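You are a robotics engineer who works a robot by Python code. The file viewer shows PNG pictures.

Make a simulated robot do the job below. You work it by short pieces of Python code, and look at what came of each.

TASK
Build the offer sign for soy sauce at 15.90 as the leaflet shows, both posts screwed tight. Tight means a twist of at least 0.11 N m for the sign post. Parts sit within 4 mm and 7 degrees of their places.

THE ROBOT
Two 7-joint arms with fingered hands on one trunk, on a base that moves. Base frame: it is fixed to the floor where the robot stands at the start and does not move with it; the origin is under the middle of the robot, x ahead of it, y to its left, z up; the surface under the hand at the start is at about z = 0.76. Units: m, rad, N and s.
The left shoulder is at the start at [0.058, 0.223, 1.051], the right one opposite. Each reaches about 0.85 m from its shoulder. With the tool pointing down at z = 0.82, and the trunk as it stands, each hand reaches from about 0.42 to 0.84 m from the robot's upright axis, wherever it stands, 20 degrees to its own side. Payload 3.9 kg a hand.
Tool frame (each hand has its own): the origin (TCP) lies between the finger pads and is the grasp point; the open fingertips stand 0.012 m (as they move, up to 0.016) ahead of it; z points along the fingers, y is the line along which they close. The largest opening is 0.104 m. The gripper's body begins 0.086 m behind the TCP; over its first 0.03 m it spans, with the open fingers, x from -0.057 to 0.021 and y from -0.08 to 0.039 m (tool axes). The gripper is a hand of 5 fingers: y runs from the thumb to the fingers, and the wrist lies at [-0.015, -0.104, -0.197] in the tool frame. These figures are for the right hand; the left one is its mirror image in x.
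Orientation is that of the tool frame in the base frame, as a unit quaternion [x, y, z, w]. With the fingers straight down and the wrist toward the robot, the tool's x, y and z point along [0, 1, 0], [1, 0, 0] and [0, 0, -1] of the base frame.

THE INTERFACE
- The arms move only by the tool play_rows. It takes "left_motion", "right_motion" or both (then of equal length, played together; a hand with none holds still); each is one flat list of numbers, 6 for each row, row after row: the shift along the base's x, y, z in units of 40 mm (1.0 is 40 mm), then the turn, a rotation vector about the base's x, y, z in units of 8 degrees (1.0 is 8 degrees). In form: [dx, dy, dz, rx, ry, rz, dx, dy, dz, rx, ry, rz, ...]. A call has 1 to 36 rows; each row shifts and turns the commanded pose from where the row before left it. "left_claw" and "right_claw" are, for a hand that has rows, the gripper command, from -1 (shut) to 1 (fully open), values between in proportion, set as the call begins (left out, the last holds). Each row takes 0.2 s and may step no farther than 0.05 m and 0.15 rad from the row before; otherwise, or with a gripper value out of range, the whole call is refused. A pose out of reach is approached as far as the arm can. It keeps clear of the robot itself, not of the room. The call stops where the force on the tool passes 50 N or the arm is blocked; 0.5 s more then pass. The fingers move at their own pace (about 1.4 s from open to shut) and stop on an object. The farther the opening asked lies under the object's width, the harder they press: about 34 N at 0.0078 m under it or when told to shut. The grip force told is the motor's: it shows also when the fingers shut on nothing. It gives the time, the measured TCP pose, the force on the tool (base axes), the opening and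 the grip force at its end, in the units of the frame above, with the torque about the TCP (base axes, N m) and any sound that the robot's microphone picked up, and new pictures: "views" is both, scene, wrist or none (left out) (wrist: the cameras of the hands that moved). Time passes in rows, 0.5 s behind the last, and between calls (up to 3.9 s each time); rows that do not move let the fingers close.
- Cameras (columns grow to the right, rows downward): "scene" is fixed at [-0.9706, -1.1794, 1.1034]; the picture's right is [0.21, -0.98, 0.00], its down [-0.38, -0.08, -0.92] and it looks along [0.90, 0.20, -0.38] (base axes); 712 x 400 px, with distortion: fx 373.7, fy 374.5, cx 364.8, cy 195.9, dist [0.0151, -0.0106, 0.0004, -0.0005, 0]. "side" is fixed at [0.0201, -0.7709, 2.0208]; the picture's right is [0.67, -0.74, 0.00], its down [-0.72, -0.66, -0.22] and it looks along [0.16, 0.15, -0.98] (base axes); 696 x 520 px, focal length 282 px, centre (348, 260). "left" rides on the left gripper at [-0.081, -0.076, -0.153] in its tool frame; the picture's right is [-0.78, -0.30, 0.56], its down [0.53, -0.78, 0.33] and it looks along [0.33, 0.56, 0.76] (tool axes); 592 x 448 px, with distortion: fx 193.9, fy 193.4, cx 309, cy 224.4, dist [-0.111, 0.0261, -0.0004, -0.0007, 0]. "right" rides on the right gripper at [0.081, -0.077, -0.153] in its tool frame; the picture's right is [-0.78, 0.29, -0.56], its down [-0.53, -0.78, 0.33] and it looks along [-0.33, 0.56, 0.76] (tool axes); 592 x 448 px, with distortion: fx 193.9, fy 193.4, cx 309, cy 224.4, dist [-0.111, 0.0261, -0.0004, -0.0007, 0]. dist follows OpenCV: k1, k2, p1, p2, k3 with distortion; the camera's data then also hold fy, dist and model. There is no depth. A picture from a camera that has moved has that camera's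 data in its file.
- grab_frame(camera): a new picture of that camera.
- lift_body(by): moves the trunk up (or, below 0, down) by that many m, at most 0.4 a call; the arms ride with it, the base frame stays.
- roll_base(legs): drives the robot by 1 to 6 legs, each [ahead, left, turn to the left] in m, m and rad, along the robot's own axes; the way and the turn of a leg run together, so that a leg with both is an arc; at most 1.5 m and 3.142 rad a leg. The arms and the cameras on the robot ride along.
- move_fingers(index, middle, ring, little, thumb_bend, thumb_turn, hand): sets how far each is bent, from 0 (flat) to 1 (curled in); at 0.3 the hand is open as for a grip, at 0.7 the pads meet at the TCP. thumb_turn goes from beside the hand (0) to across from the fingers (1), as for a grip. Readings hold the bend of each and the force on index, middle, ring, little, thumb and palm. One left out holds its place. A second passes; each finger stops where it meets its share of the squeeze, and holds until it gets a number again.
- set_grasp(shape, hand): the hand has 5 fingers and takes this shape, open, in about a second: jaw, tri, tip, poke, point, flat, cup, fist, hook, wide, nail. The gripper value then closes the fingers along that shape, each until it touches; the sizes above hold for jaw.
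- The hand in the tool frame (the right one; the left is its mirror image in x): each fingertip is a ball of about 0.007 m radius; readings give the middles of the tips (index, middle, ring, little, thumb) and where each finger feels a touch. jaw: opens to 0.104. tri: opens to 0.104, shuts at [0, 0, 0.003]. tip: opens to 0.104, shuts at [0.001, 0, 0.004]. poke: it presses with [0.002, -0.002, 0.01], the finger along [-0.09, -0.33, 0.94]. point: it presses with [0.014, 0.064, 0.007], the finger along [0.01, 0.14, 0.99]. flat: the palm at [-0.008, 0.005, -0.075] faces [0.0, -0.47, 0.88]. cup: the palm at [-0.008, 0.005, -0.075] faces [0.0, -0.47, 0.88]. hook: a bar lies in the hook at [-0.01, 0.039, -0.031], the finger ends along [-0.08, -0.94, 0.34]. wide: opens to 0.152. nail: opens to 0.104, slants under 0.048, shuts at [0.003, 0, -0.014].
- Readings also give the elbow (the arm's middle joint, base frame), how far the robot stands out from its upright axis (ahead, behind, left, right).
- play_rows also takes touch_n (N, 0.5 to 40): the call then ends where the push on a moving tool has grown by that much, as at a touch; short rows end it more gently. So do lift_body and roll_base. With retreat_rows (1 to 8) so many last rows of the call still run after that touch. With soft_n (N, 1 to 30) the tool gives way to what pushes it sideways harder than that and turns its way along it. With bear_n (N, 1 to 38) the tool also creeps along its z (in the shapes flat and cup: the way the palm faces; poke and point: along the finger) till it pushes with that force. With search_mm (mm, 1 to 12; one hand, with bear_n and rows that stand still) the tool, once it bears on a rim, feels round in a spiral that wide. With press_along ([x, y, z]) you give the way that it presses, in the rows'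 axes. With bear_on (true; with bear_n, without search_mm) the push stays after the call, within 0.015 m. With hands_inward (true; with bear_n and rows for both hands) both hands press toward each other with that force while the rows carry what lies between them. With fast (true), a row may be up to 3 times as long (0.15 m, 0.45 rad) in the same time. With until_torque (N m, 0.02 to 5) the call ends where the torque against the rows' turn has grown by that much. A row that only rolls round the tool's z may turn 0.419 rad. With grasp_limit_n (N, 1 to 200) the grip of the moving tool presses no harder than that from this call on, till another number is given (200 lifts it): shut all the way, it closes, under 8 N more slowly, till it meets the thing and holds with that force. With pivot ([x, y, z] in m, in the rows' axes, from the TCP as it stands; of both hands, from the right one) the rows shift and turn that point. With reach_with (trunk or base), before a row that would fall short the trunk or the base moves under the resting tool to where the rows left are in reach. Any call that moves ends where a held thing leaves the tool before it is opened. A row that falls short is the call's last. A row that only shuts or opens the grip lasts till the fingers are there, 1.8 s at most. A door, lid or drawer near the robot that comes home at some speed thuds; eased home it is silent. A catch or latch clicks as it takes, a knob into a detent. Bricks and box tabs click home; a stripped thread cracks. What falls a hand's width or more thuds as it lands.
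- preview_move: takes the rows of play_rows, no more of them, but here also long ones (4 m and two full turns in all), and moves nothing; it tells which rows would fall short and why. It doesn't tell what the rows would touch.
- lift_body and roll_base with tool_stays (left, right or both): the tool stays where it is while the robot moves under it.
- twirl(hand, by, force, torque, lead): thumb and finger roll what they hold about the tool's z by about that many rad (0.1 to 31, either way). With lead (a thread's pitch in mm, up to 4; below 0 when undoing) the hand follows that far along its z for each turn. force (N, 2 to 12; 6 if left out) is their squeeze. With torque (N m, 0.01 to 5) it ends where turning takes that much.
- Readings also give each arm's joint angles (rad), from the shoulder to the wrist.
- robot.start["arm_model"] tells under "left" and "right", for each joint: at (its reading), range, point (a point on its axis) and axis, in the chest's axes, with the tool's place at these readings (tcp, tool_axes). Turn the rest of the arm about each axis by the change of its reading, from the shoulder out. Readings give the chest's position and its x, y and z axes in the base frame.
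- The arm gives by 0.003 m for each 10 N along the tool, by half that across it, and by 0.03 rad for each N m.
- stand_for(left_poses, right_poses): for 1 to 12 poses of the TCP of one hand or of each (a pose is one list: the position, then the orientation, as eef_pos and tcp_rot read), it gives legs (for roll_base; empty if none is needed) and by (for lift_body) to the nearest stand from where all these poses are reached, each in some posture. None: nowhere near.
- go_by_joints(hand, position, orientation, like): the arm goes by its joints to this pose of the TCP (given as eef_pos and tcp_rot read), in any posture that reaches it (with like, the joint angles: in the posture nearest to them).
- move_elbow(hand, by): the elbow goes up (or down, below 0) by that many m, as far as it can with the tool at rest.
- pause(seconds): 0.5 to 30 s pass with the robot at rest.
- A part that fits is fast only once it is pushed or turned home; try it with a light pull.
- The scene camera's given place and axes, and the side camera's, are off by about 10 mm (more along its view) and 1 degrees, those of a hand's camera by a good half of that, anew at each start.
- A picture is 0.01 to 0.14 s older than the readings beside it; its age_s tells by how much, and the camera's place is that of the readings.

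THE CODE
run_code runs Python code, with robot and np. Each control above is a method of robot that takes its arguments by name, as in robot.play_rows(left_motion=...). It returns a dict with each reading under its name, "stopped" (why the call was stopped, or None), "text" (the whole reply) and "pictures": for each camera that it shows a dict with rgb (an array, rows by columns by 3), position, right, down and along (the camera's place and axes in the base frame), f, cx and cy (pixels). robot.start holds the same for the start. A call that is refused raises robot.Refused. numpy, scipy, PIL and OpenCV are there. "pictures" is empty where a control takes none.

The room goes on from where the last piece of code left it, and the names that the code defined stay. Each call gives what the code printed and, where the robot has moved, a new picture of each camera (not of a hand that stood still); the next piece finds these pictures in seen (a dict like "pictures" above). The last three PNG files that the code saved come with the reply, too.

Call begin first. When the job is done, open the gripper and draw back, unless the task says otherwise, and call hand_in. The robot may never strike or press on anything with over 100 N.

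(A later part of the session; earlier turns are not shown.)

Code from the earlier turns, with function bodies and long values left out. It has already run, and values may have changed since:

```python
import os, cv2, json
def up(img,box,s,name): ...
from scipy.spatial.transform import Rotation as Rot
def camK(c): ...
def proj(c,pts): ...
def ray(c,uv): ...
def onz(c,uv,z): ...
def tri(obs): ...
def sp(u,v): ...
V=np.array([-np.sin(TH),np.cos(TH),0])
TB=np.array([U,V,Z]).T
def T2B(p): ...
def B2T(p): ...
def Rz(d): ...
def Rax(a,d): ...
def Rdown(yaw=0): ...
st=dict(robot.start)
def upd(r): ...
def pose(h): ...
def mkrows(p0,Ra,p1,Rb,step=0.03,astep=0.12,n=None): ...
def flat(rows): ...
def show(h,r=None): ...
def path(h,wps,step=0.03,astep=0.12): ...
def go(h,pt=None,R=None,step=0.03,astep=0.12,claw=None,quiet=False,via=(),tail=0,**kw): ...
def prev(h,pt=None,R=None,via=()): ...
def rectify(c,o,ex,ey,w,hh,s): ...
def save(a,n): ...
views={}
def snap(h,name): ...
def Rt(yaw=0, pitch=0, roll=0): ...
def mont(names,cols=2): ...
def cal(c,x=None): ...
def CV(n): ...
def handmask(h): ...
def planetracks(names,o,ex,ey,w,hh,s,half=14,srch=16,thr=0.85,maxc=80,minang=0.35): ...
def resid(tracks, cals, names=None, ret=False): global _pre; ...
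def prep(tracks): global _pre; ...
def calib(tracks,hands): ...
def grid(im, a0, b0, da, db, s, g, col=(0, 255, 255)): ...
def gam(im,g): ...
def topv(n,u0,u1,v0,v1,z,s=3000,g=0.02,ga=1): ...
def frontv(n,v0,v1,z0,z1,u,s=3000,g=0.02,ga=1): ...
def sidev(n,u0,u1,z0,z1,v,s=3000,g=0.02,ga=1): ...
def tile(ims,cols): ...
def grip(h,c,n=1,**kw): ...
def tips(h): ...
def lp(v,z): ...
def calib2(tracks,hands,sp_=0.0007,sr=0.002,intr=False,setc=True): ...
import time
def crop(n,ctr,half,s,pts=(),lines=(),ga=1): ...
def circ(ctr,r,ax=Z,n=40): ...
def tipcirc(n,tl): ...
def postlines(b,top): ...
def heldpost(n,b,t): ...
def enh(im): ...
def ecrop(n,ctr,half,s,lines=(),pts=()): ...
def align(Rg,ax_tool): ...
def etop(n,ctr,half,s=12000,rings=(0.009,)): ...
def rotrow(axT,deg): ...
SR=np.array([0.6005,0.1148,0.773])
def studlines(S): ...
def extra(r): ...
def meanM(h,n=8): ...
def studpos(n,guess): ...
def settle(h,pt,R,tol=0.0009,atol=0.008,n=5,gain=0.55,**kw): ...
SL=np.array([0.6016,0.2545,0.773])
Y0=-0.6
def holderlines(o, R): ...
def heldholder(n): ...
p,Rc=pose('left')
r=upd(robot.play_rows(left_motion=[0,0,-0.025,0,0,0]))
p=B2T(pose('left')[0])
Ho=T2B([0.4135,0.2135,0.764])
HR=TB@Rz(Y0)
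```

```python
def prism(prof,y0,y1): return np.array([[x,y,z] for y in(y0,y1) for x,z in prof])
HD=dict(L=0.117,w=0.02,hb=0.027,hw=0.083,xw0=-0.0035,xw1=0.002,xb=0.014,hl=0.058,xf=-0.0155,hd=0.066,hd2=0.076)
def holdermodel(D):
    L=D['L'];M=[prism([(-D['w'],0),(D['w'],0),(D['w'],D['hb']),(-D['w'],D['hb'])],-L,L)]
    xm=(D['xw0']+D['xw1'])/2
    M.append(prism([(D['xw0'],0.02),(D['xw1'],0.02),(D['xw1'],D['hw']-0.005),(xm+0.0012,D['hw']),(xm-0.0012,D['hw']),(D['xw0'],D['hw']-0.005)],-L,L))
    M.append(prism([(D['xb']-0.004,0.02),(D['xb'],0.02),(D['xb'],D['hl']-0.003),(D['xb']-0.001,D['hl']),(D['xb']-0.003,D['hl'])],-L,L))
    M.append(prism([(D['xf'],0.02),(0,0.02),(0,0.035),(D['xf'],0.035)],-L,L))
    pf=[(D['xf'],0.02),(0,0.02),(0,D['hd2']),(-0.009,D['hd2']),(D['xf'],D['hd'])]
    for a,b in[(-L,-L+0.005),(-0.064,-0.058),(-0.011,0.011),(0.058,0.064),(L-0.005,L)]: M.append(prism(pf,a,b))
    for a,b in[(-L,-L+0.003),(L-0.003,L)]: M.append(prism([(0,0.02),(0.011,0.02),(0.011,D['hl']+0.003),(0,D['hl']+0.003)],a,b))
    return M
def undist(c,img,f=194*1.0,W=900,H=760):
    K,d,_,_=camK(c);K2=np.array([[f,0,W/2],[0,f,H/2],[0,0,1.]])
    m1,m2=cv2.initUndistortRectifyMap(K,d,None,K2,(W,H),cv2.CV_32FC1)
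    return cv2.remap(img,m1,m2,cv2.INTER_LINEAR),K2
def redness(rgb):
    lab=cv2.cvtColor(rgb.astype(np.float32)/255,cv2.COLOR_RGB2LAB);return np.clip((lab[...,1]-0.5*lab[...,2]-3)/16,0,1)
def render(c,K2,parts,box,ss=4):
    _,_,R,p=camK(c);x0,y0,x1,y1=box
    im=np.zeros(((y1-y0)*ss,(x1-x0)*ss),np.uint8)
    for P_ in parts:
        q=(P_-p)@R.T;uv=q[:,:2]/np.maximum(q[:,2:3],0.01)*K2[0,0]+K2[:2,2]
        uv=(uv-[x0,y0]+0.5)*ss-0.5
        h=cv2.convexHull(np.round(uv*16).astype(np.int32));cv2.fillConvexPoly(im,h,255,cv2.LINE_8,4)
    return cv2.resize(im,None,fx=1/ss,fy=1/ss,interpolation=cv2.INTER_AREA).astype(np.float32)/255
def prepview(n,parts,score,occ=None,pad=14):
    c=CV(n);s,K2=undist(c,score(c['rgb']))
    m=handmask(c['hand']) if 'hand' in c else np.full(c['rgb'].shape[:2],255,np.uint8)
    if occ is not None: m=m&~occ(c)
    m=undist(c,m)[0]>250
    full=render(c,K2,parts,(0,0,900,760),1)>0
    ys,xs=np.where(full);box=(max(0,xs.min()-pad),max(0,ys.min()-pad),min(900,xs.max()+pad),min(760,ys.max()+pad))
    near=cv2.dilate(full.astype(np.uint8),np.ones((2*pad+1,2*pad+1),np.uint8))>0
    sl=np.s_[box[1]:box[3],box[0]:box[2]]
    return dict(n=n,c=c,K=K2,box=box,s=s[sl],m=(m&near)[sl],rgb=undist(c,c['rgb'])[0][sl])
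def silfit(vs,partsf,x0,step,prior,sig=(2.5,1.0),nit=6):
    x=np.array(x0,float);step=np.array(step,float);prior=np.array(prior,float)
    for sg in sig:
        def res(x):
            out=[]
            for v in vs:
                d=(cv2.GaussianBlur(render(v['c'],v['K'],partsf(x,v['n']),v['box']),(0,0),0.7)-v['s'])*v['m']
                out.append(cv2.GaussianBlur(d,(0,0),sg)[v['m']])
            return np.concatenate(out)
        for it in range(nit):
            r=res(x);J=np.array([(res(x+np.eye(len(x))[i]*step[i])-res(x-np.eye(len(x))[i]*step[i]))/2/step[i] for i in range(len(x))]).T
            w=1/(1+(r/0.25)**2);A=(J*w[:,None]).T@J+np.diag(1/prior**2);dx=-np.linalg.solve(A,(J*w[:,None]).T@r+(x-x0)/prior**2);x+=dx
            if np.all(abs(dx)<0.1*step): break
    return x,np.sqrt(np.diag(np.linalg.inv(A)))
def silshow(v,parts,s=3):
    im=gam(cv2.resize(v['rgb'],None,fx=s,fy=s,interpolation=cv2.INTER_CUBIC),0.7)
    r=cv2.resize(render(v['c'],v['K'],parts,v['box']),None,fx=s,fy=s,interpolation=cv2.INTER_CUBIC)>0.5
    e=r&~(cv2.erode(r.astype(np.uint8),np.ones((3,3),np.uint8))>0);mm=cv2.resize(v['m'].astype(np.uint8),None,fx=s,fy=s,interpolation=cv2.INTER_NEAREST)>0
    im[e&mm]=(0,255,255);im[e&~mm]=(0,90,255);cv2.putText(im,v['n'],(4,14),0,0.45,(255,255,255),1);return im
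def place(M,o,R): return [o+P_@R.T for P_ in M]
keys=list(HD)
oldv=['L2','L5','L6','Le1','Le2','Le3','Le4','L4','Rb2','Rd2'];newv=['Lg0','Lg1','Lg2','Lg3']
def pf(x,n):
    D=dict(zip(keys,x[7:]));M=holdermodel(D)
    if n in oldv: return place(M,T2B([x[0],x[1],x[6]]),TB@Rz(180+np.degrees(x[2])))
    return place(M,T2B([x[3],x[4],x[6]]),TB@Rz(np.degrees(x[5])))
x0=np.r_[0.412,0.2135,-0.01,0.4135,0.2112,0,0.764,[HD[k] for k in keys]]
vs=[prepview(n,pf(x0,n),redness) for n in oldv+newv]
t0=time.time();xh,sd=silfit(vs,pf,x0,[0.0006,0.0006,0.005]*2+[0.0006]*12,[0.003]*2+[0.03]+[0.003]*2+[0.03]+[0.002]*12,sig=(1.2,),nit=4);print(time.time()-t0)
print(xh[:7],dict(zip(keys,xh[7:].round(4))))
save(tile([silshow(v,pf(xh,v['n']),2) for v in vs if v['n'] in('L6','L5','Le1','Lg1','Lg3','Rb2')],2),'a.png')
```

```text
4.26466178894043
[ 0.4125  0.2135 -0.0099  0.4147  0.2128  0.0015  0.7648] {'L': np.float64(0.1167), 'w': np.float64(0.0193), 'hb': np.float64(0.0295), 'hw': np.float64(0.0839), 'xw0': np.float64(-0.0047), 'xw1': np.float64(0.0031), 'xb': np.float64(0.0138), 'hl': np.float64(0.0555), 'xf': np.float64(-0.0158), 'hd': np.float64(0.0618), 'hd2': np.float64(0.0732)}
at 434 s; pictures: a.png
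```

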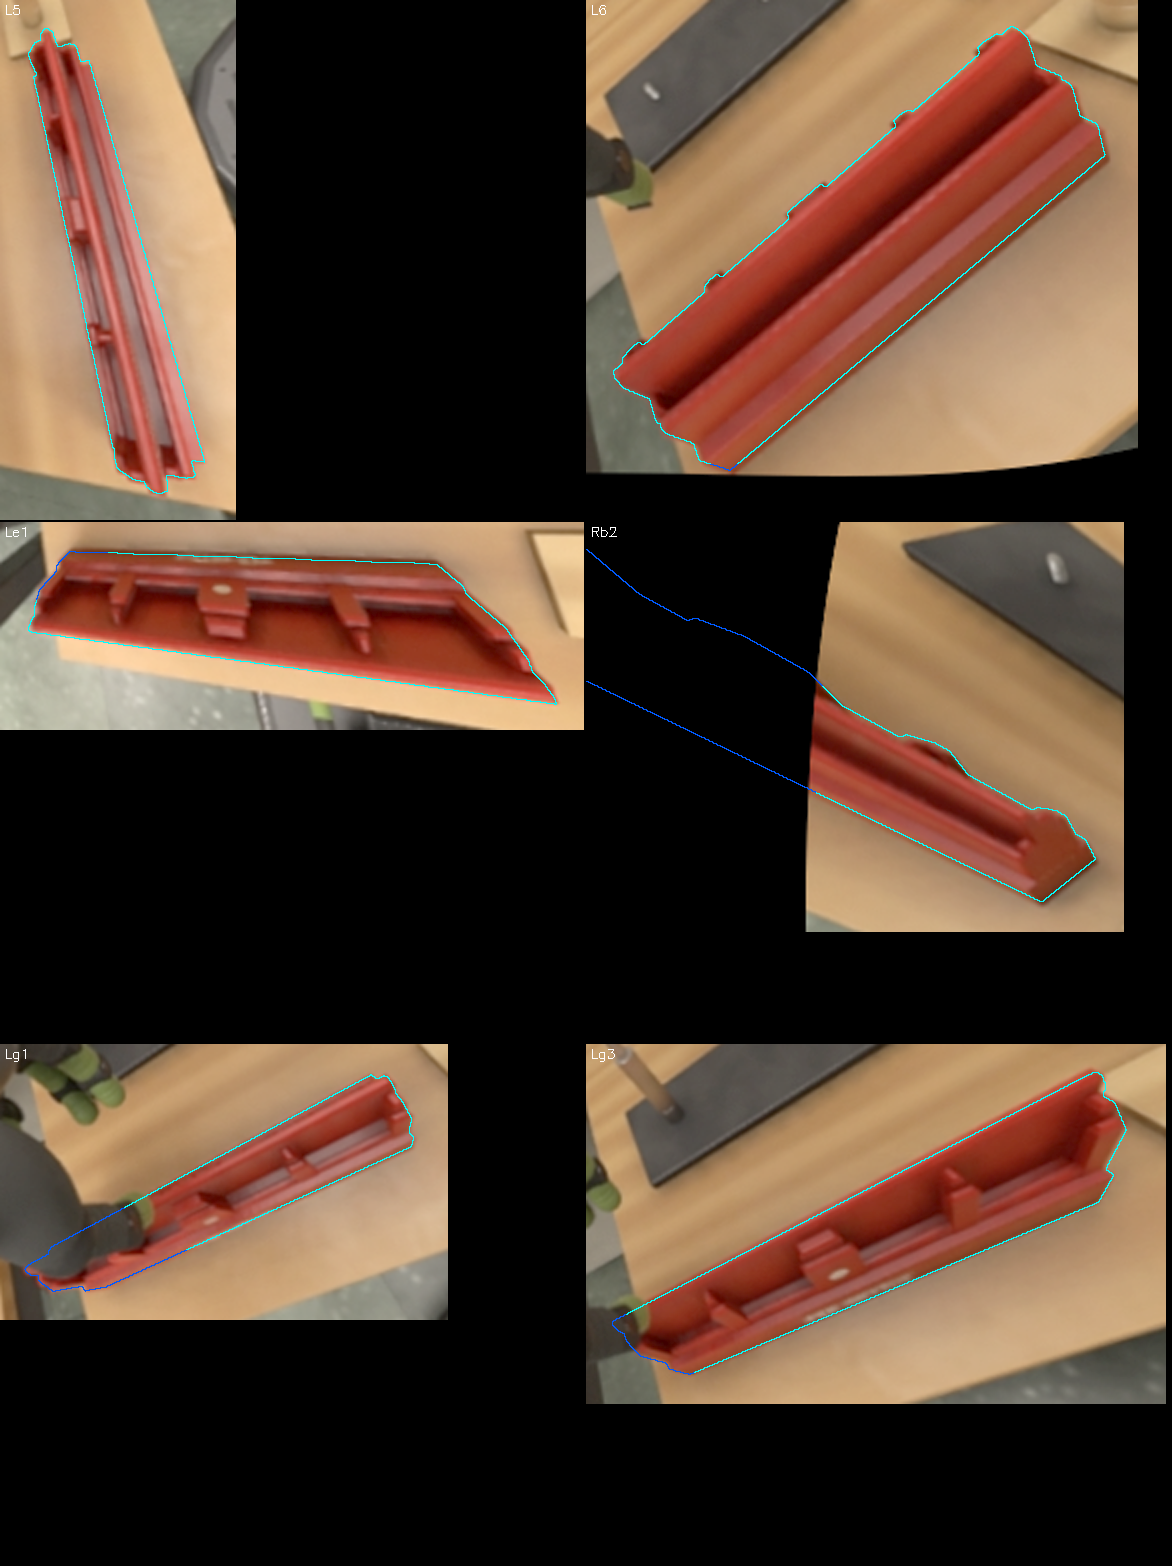

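```python
HD2=dict(zip(keys,xh[7:]));HM=holdermodel(HD2)
Rg=Rt(0.1,0.5)
g=np.array([0.4149,0.2128,0.8135])
go('left',g+[0,0,0.07],Rg,claw=0.0,tail=3);settle('left',g+[0,0,0.07],Rg)
r=upd(robot.move_fingers(ring=1,little=1,hand='left'));tips('left')
r=go('left',g,Rg,step=0.008,touch_n=4);settle('left',g,Rg);tips('left')
r=grip('left',-1,10,grasp_limit_n=25);show('left',r);tips('left');print(st['left_touch'],B2T(st['left_mean force']))
snap('left','Lh0')
```

```text
left T [0.4154 0.2127 0.8839] y [ 1.    -0.002  0.012] z [ 0.012  0.004 -1.   ] F [-0.2  0.5 -0.5] M [ 0.01 -0.03  0.  ] gap 0.0491 gf 0.1 q [ 1.53  1.08 -1.76  2.31  0.7  -1.25  1.42] elb [0.2  0.5  1.14]
left T [0.4154 0.2127 0.8839] y [ 1.    -0.002  0.012] z [ 0.012  0.004 -1.   ] F [-0.2  0.5 -0.5] M [ 0.01 -0.03  0.  ] gap 0.0491 gf 0.1 q [ 1.53  1.08 -1.76  2.31  0.7  -1.25  1.42] elb [0.2  0.5  1.14]
left fingers gap 0.0525 gf 0.1 ff [0.1, 0.0, 0.0, 0.0, 0.0, 0.1] tips [[-0.0088, 0.0329, 0.0039], [0.0087, 0.0329, 0.0046], [0.0253, -0.0094, -0.0618], [0.0355, -0.009, -0.0674], [0.0003, -0.034, 0.0032]]
left T [0.4134 0.2115 0.8138] y [ 1.    -0.002  0.002] z [ 0.002 -0.001 -1.   ] F [ 0.1 -0.1 -0.7] M [ 0.04 -0.04  0.01] gap 0.0525 gf 0.1 q [ 1.36  1.04 -1.82  2.21  0.49 -1.15  1.5 ] elb [0.2  0.49 1.11]
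left T [0.4152 0.2122 0.814 ] y [1.    0.002 0.009] z [ 0.009 -0.001 -1.   ] F [ 0.2 -0.  -0.4] M [-0.03  0.02 -0.01] gap 0.0525 gf 0.0 q [ 1.36  1.04 -1.82  2.21  0.48 -1.14  1.51] elb [0.2  0.49 1.1 ]
left fingers gap 0.0525 gf 0.0 ff [0.0, 0.0, 0.1, 0.0, 0.0, 0.0] tips [[-0.0088, 0.0329, 0.0039], [0.0087, 0.0329, 0.0046], [0.0253, -0.0094, -0.0618], [0.0355, -0.009, -0.0674], [0.0003, -0.034, 0.0032]]
left T [0.4157 0.2129 0.8147] y [1.    0.002 0.009] z [ 0.009 -0.001 -1.   ] F [1.2 1.1 3.2] M [ 0.   -0.01 -0.01] gap 0.0193 gf 25.3 q [ 1.36  1.04 -1.82  2.21  0.48 -1.14  1.5 ] elb [0.2  0.49 1.1 ]
left tri gap 0.0193 gf 25.3 ff [13.5, 12.4, 0.1, 0.1, 25.0, 0.1] tips [[-0.0093, 0.0167, 0.0033], [0.0085, 0.0164, 0.0041], [0.0251, -0.0041, -0.0663], [0.0367, -0.0048, -0.071], [0.0002, -0.0214, 0.0031]]
[[-0.009, 0.0129, 0.0038], [0.0077, 0.0137, 0.0041], None, None, [0.0002, -0.0178, 0.0036]] [0.4958 0.4092 2.7   ]
at 444 s; pictures: scene, left, side
```

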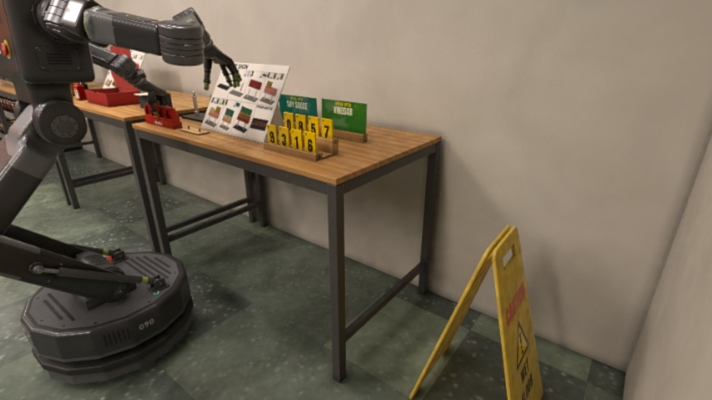

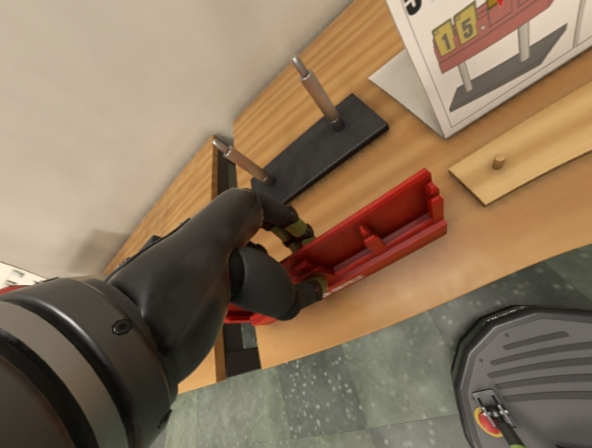

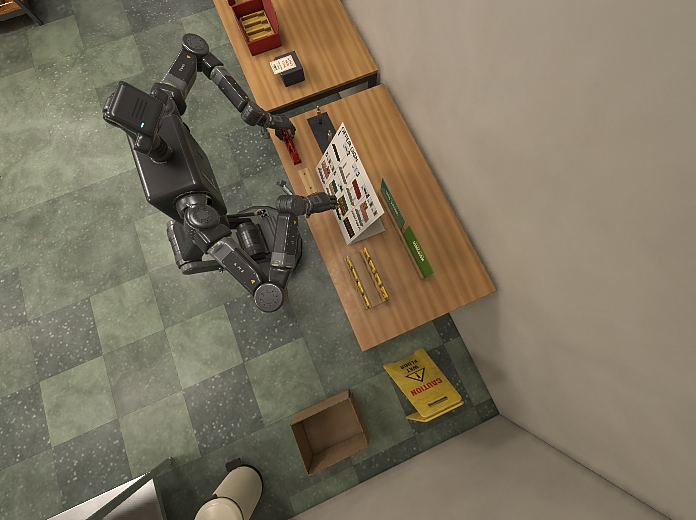

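```python
pg,Rg_=pose('left');Ho_t=Rg_.T@(T2B([xh[3],xh[4],xh[6]])-pg);HR_t=Rg_.T@TB@Rz(np.degrees(xh[5]))
p=B2T(pg)
r=go('left',p+[0,0,0.015],None,step=0.005)
r=go('left',[0.6025,0.1847,0.962],Rt(Y0,0.5),via=[(p+[0,0,0.147],None)],step=0.018,tail=3);print(B2T(st['left_mean force']));tips('left');print(st['left_touch'])
snap('left','Lh1')
for pt,R in [([0.45,-0.02,0.85],Rt(25,45)),([0.46,0.02,0.85],Rt(35,45)),([0.45,-0.02,0.87],Rt(35,35))]:
    prev('right',pt,R,via=[([0.42,-0.15,0.92],Rt(25,25))])
```

```text
left T [0.4159 0.2145 0.8271] y [1.    0.002 0.006] z [ 0.006 -0.002 -1.   ] F [ 0.4  0.2 -2.8] M [-0.01 -0.   -0.01] gap 0.0192 gf 25.0 q [ 1.38  1.06 -1.8   2.24  0.52 -1.16  1.48] elb [0.2  0.5  1.11]
left T [0.6038 0.1812 0.9623] y [ 1.    -0.008  0.009] z [ 0.009  0.003 -1.   ] F [ 0.  -0.1 -2.7] M [ 0.03 -0.02 -0.03] gap 0.0191 gf 24.4 q [ 1.66  0.7  -1.63  1.59  1.06 -1.15  1.01] elb [0.29 0.42 1.17]
[ 0.1263 -0.0858 -2.61  ]
left tri gap 0.0191 gf 24.4 ff [13.0, 11.2, 0.0, 0.1, 24.2, 0.0] tips [[-0.0074, 0.0173, 0.0042], [0.0095, 0.0166, 0.0041], [0.0251, -0.0041, -0.0663], [0.0367, -0.0048, -0.071], [-0.0007, -0.0206, 0.0039]]
[[-0.009, 0.0131, 0.004], [0.0091, 0.0115, 0.0042], None, None, [-0.0002, -0.0172, 0.0029]]
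every row is in reach
right fingertips at the last pose, as now bent (base frame): [[0.446, -0.196, 0.89], [0.448, -0.213, 0.89], [0.445, -0.23, 0.893], [0.43, -0.245, 0.905], [0.363, -0.203, 0.808]]
every row is in reach
right fingertips at the last pose, as now bent (base frame): [[0.47, -0.156, 0.89], [0.474, -0.173, 0.89], [0.475, -0.19, 0.893], [0.463, -0.207, 0.905], [0.389, -0.178, 0.808]]
every row is in reach
right fingertips at the last pose, as now bent (base frame): [[0.45, -0.187, 0.902], [0.455, -0.204, 0.901], [0.456, -0.221, 0.905], [0.446, -0.238, 0.919], [0.357, -0.211, 0.835]]
at 450 s; pictures: scene, left, side
```

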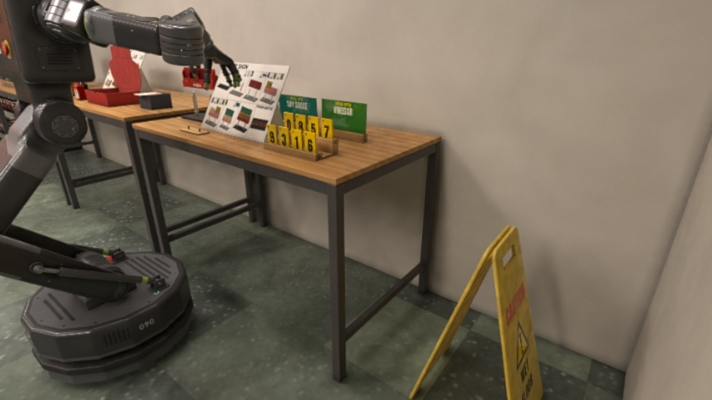

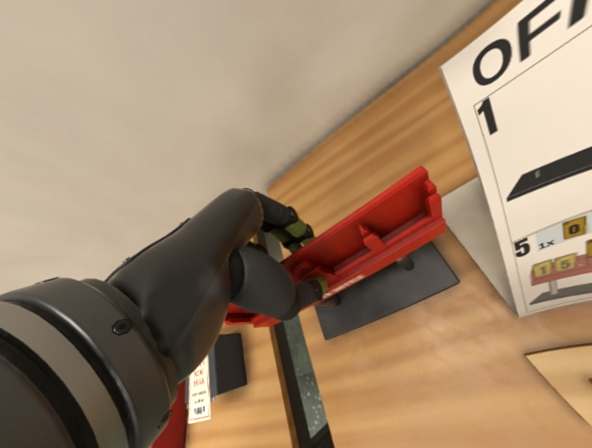

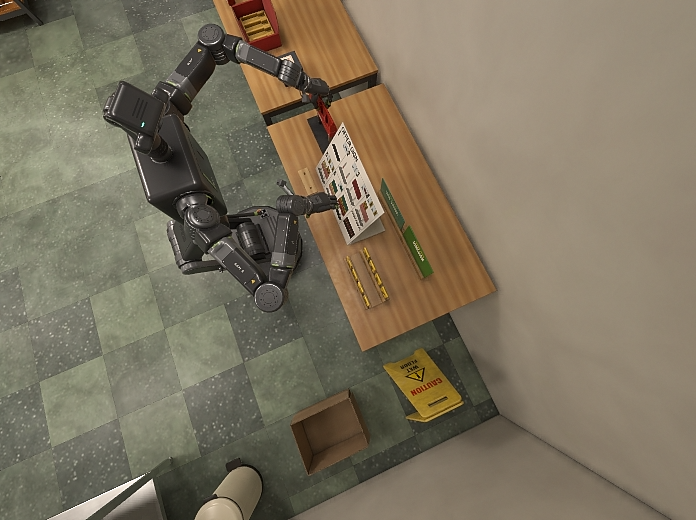

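```python
go('right',[0.46,0.02,0.855],Rt(35,45),via=[([0.42,-0.15,0.92],Rt(25,25))])
snap('left','Lh2');snap('right','Rh2')
def occ_dark(c):
    lab=cv2.cvtColor(c['rgb'].astype(np.float32)/255,cv2.COLOR_RGB2LAB)
    m=((lab[...,1]<4)&(lab[...,0]<45)).astype(np.uint8)*255
    if c['hand']=='left': return np.zeros_like(m)
    return cv2.dilate(cv2.morphologyEx(m,cv2.MORPH_OPEN,np.ones((2,2),np.uint8)),np.ones((5,5),np.uint8))
def fitholder(names,o0,R0_,occ=occ_dark,pr=(0.004,0.04)):
    def pf(x,n): return place(HM,o0+x[:3],Rot.from_rotvec(x[3:]).as_matrix()@R0_)
    vs=[prepview(n,pf(np.zeros(6),n),redness,occ) for n in names]
    x,sd=silfit(vs,pf,np.zeros(6),[0.0006]*3+[0.006]*3,[pr[0]]*3+[pr[1]]*3)
    o=o0+x[:3];R=Rot.from_rotvec(x[3:]).as_matrix()@R0_
    print('holder',B2T(o),'rot(u,v,z) deg',np.degrees(Rot.from_matrix(TB.T@R).as_rotvec()).round(2),'holes',B2T(o+R@[0,0.07,0]),B2T(o+R@[0,-0.07,0]))
    return o,R,[silshow(v,pf(x,v['n']),3) for v in vs]
pg,Rg_=pose('left')
o,Rh,ims=fitholder(['Lh2','Rh2'],pg+Rg_@Ho_t,Rg_@HR_t);save(tile(ims,2),'a.png')
print('predicted',B2T(pg+Rg_@Ho_t))
pls=postlines(T2B([*SL[:2],0.773]),T2B([*SL[:2],0.862]))+postlines(T2B([*SR[:2],0.773]),T2B([*SR[:2],0.862]))
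save(crop('Rh2',T2B([0.6,0.185,0.88]),90,6,lines=pls),'b.png')
```

```text
right T [0.4588 0.0206 0.856 ] y [0.576 0.406 0.709] z [ 0.582  0.405 -0.705] F [-0.1 -0.6 -0.1] M [ 0.02 -0.01  0.01] gap 0.1037 gf 0.1 q [ 0.48  0.56 -1.06  2.01 -0.46 -0.57  1.11] elb [ 0.15 -0.38  0.9 ]
holder [0.5994 0.1801 0.9106] rot(u,v,z) deg [-0.32  2.41  0.22] holes [0.5991 0.2501 0.9102] [0.5997 0.1101 0.911 ]
predicted [0.6012 0.183  0.9125]
at 453 s; pictures: scene, right, side, a.png, b.png
```

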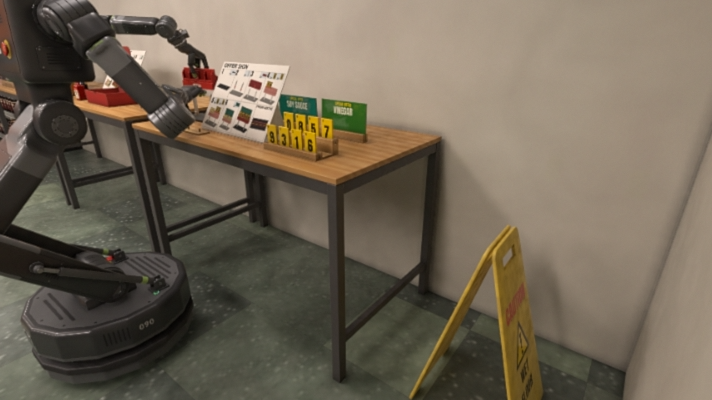

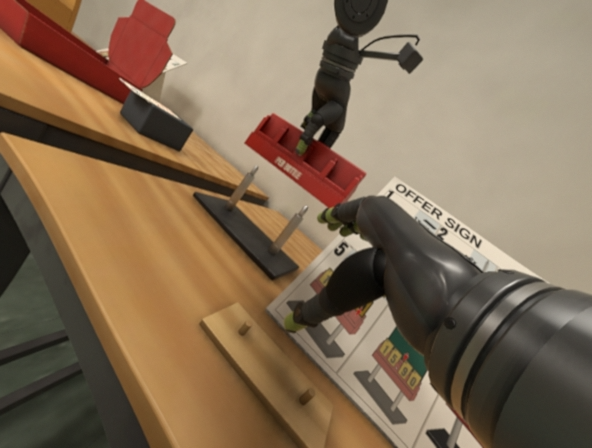

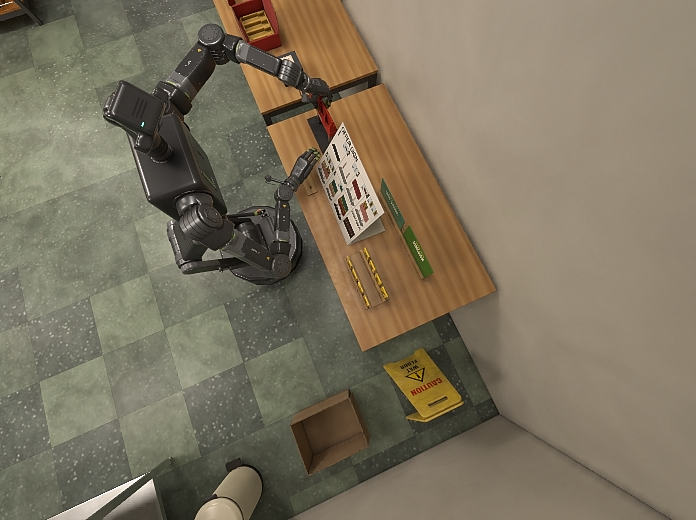

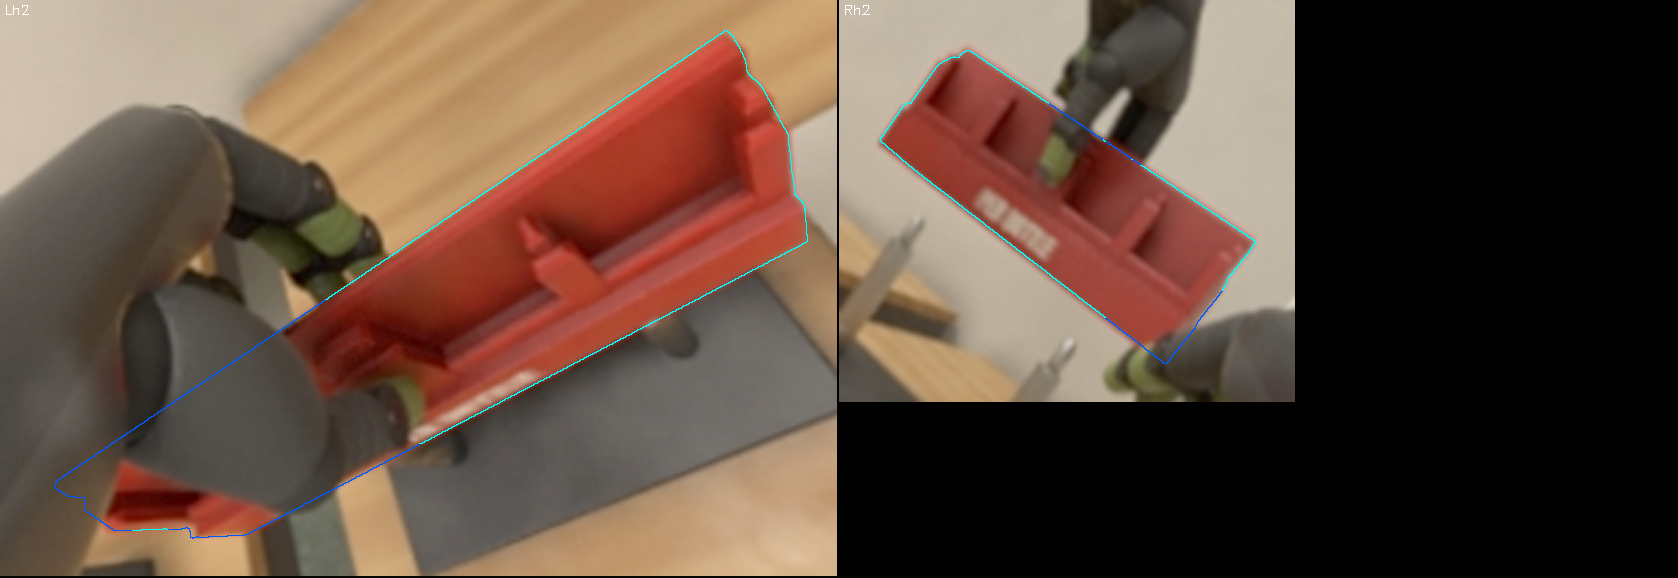

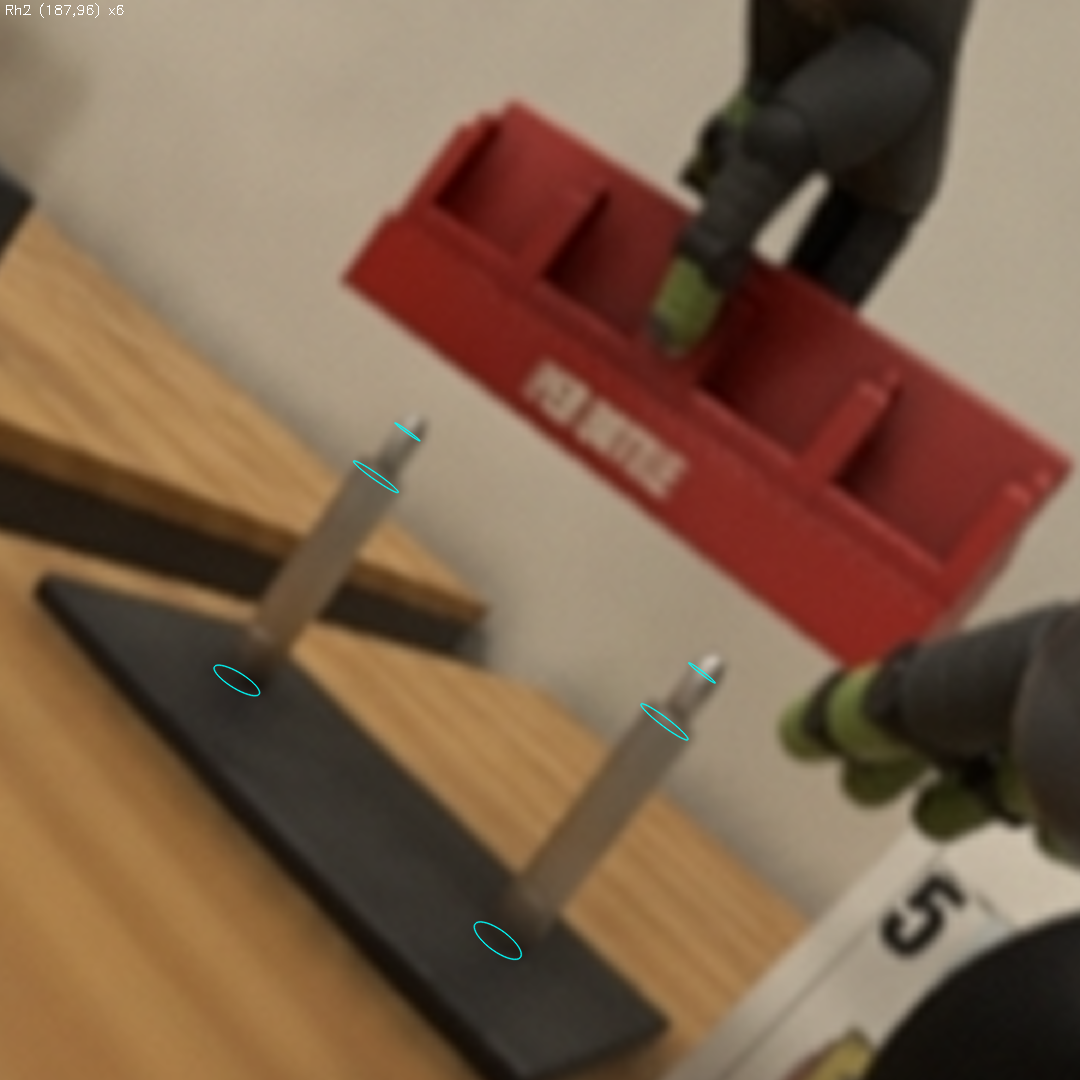

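```python
def setrel(o,Rh,h='left'):
    global Ho_t,HR_t
    pg,Rg_=pose(h);Ho_t=Rg_.T@(o-pg);HR_t=Rg_.T@Rh
def toolfor(oT,Rw):
    Rg_=Rw@HR_t.T;return B2T(T2B(oT)-Rg_@Ho_t),Rg_
setrel(o,Rh)
HC=np.array([0.6014,0.1847]);RH=TB@Rz(-0.5)
pt,R=toolfor([*HC,0.892],RH);print(pt)
go('left',pt,R,step=0.006);settle('left',pt,R,atol=0.006)
snap('left','Lh3');snap('right','Rh3')
pg,Rg_=pose('left')
o,Rh,ims=fitholder(['Lh3','Rh3'],pg+Rg_@Ho_t,Rg_@HR_t);save(tile(ims,2),'a.png')
save(crop('Rh3',T2B([0.6,0.185,0.88]),90,6,lines=pls+[circ(o+Rh@[0,y,0],0.005) for y in(-.07,.07)]),'b.png')
```

```text
[0.6021 0.1873 0.9439]
left T [0.6024 0.1858 0.9448] y [ 0.998 -0.024  0.053] z [ 0.053  0.001 -0.999] F [-1.7 -0.1 -2.7] M [0.01 0.02 0.  ] gap 0.0193 gf 25.2 q [ 1.62  0.74 -1.64  1.63  0.97 -1.09  1.04] elb [0.28 0.43 1.16]
left T [0.6016 0.1871 0.9444] y [ 0.999 -0.021  0.048] z [ 0.048  0.007 -0.999] F [ 0.6  0.5 -1.5] M [ 0.01  0.02 -0.01] gap 0.0193 gf 24.9 q [ 1.62  0.73 -1.64  1.63  0.98 -1.1   1.04] elb [0.28 0.43 1.16]
holder [0.5995 0.1867 0.8919] rot(u,v,z) deg [-0.52  1.48 -2.32] holes [0.6024 0.2566 0.8912] [0.5967 0.1167 0.8926]
at 456 s; pictures: scene, left, side, a.png, b.png
```

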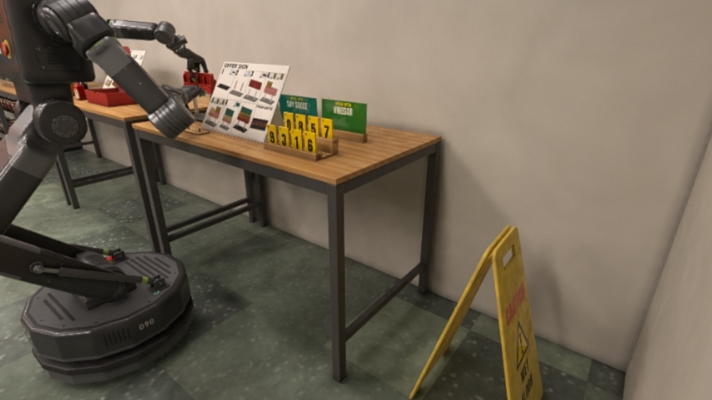

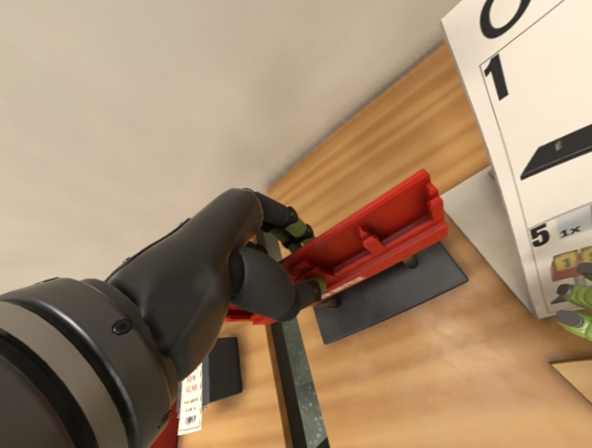

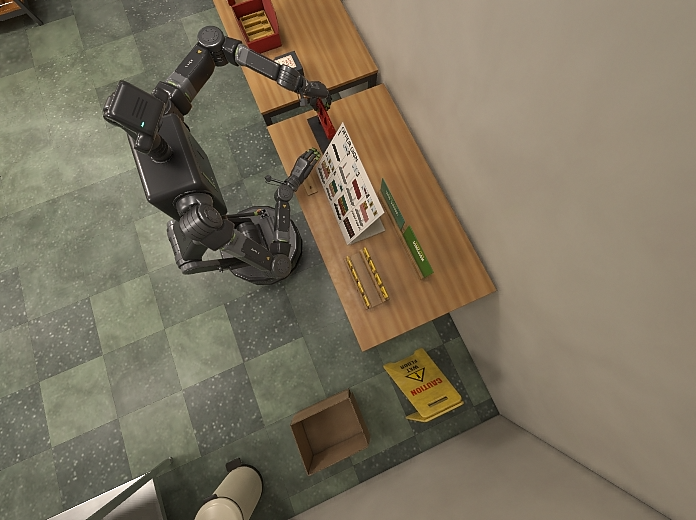

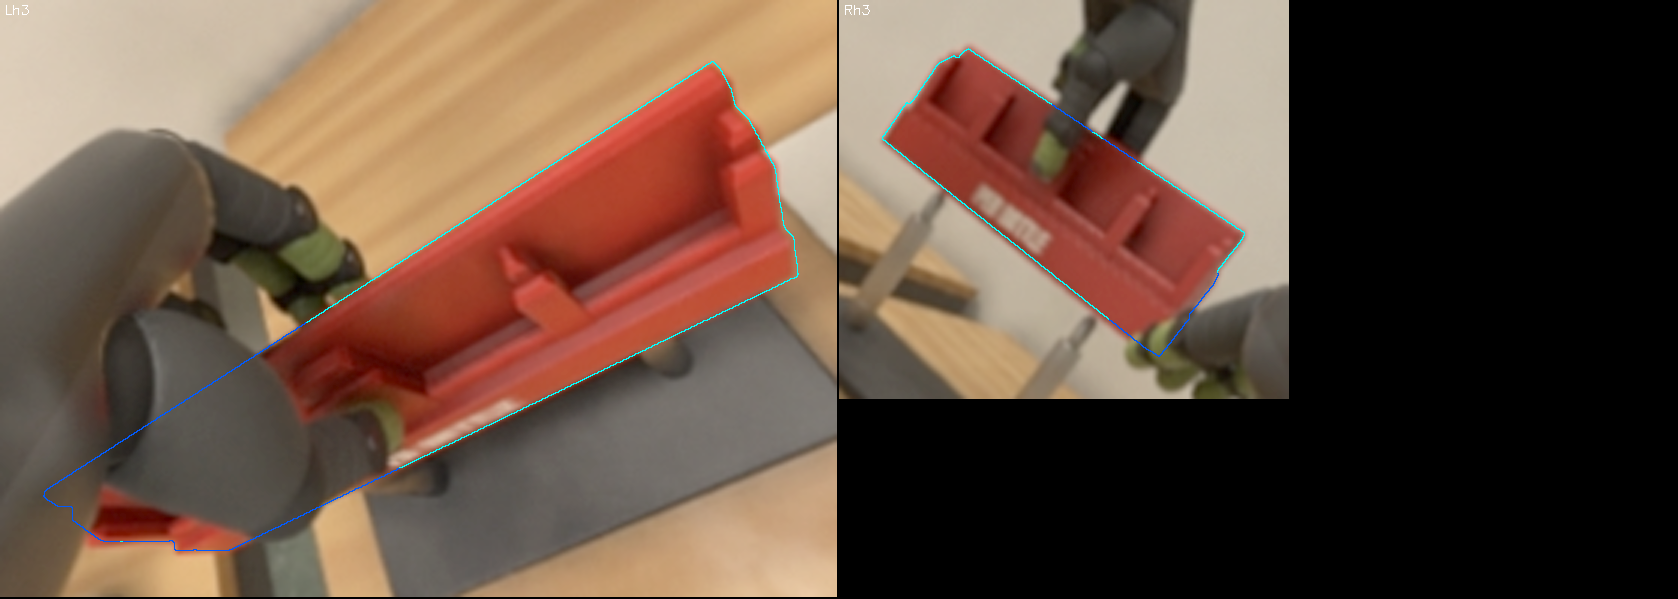

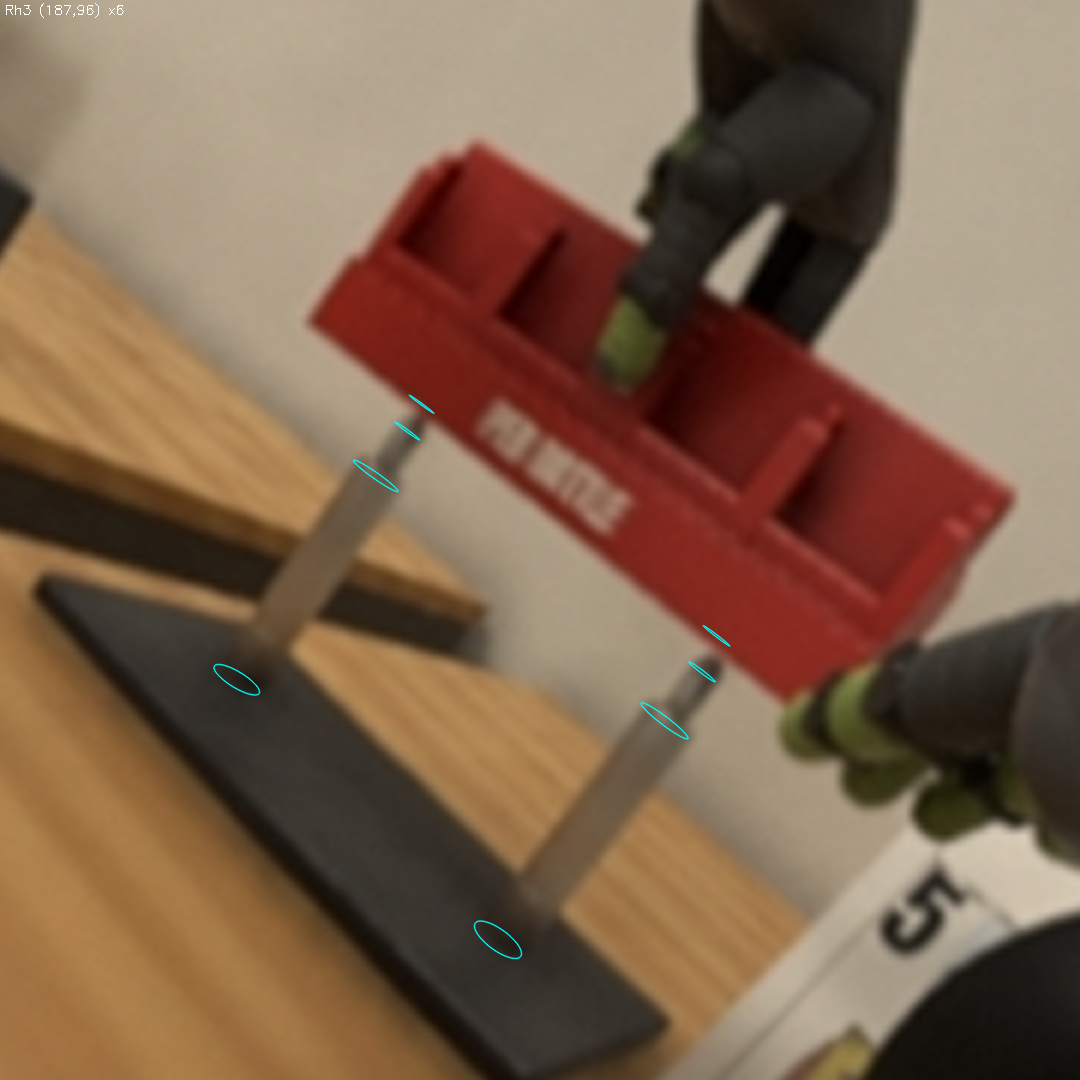

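```python
def servo_holder(z,it=4,tag='h4'):
    global o,Rh
    for i in range(it):
        setrel(o,Rh)
        e=np.array([*HC,z])-B2T(o);rv=Rot.from_matrix(RH@Rh.T).as_rotvec()
        hl_=[B2T(o+Rh@[0,y,0])[:2]-B2T(T2B([*HC,z])+RH@[0,y,0])[:2] for y in(.07,-.07)]
        if max(np.linalg.norm(a) for a in hl_)<0.0013 and np.degrees(np.linalg.norm(rv))<1.5: print('aligned');break
        pt,R=toolfor(B2T(o)+0.7*e,Rot.from_rotvec(0.7*rv).as_matrix()@Rh)
        go('left',pt,R,step=0.006,quiet=True)
        snap('left','L'+tag);snap('right','R'+tag);pg,Rg_=pose('left')
        o,Rh,ims=fitholder(['L'+tag,'R'+tag],pg+Rg_@Ho_t,Rg_@HR_t)
servo_holder(0.891,5)
tips('left')
```

```text
holder [0.6003 0.1846 0.8914] rot(u,v,z) deg [-0.28 -0.33 -0.71] holes [0.6012 0.2546 0.8911] [0.5995 0.1146 0.8918]
holder [0.6022 0.1842 0.8912] rot(u,v,z) deg [ 0.16 -0.24 -0.24] holes [0.6025 0.2542 0.8914] [0.6019 0.1142 0.891 ]
aligned
left tri gap 0.0193 gf 24.6 ff [13.0, 11.4, 0.0, 0.1, 24.5, 0.0] tips [[-0.0074, 0.0173, 0.0042], [0.0088, 0.0171, 0.0045], [0.0251, -0.0041, -0.0663], [0.0367, -0.0048, -0.071], [0.0002, -0.0208, 0.0033]]
at 457 s; pictures: scene, side
```

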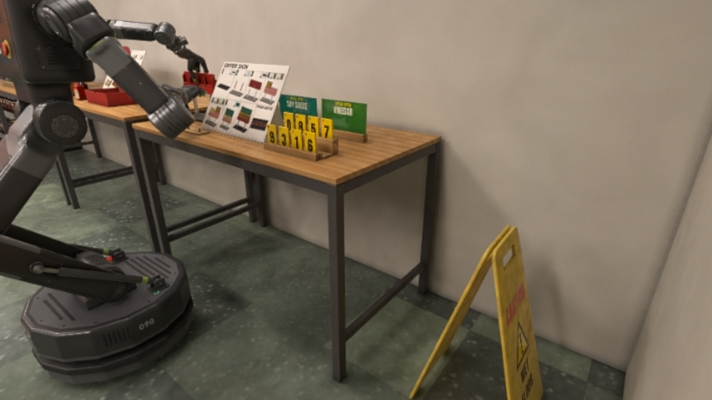

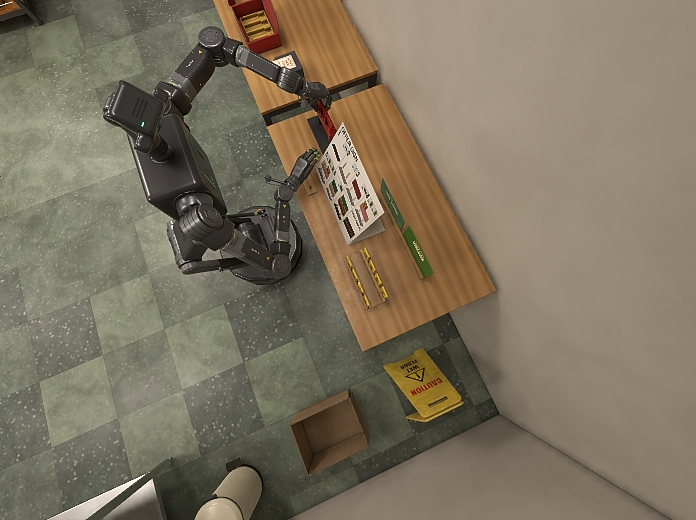

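```python
setrel(o,Rh)
p=B2T(pose('left')[0])
r=go('left',p+[0,0,-0.033],None,step=0.0025,touch_n=5);extra(r)
r=upd(robot.pause(seconds=0.5));print(B2T(st['left_mean force']),B2T(st['left_moment']))
snap('left','Lh5');snap('right','Rh5');pg,Rg_=pose('left')
o,Rh,ims=fitholder(['Lh5','Rh5'],pg+Rg_@Ho_t,Rg_@HR_t)
save(crop('Rh5',T2B([0.6,0.185,0.88]),90,6,lines=pls),'b.png')
```

```text
left T [0.6024 0.1846 0.9194] y [0.998 0.004 0.067] z [ 0.067  0.016 -0.998] F [-0.2 -0.8 -2.1] M [-0.02  0.01 -0.03] gap 0.0193 gf 25.2 q [ 1.58  0.72 -1.67  1.63  0.89 -1.08  1.12] elb [0.29 0.42 1.15]
  STOPPED: stopped in row 13 (left hand): the force on the tool changed by as much as was asked; the commanded pose now lies on the row's line, as far along as the tool got
['time_s: 460.5', "left joints allow a turn about the tool's z of: [2.094, -2.094]", "stopped in row 13 (left hand): the force on the tool changed by as much as was asked; the commanded pose now lies on the row's line, as far along as the tool got"]
[-0.0917 -1.1376 -1.36  ] [-0.0041  0.0091 -0.05  ]
holder [0.602  0.184  0.8676] rot(u,v,z) deg [-0.15  0.61 -0.54] holes [0.6027 0.254  0.8674] [0.6013 0.114  0.8678]
at 461 s; pictures: scene, left, side, b.png
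```

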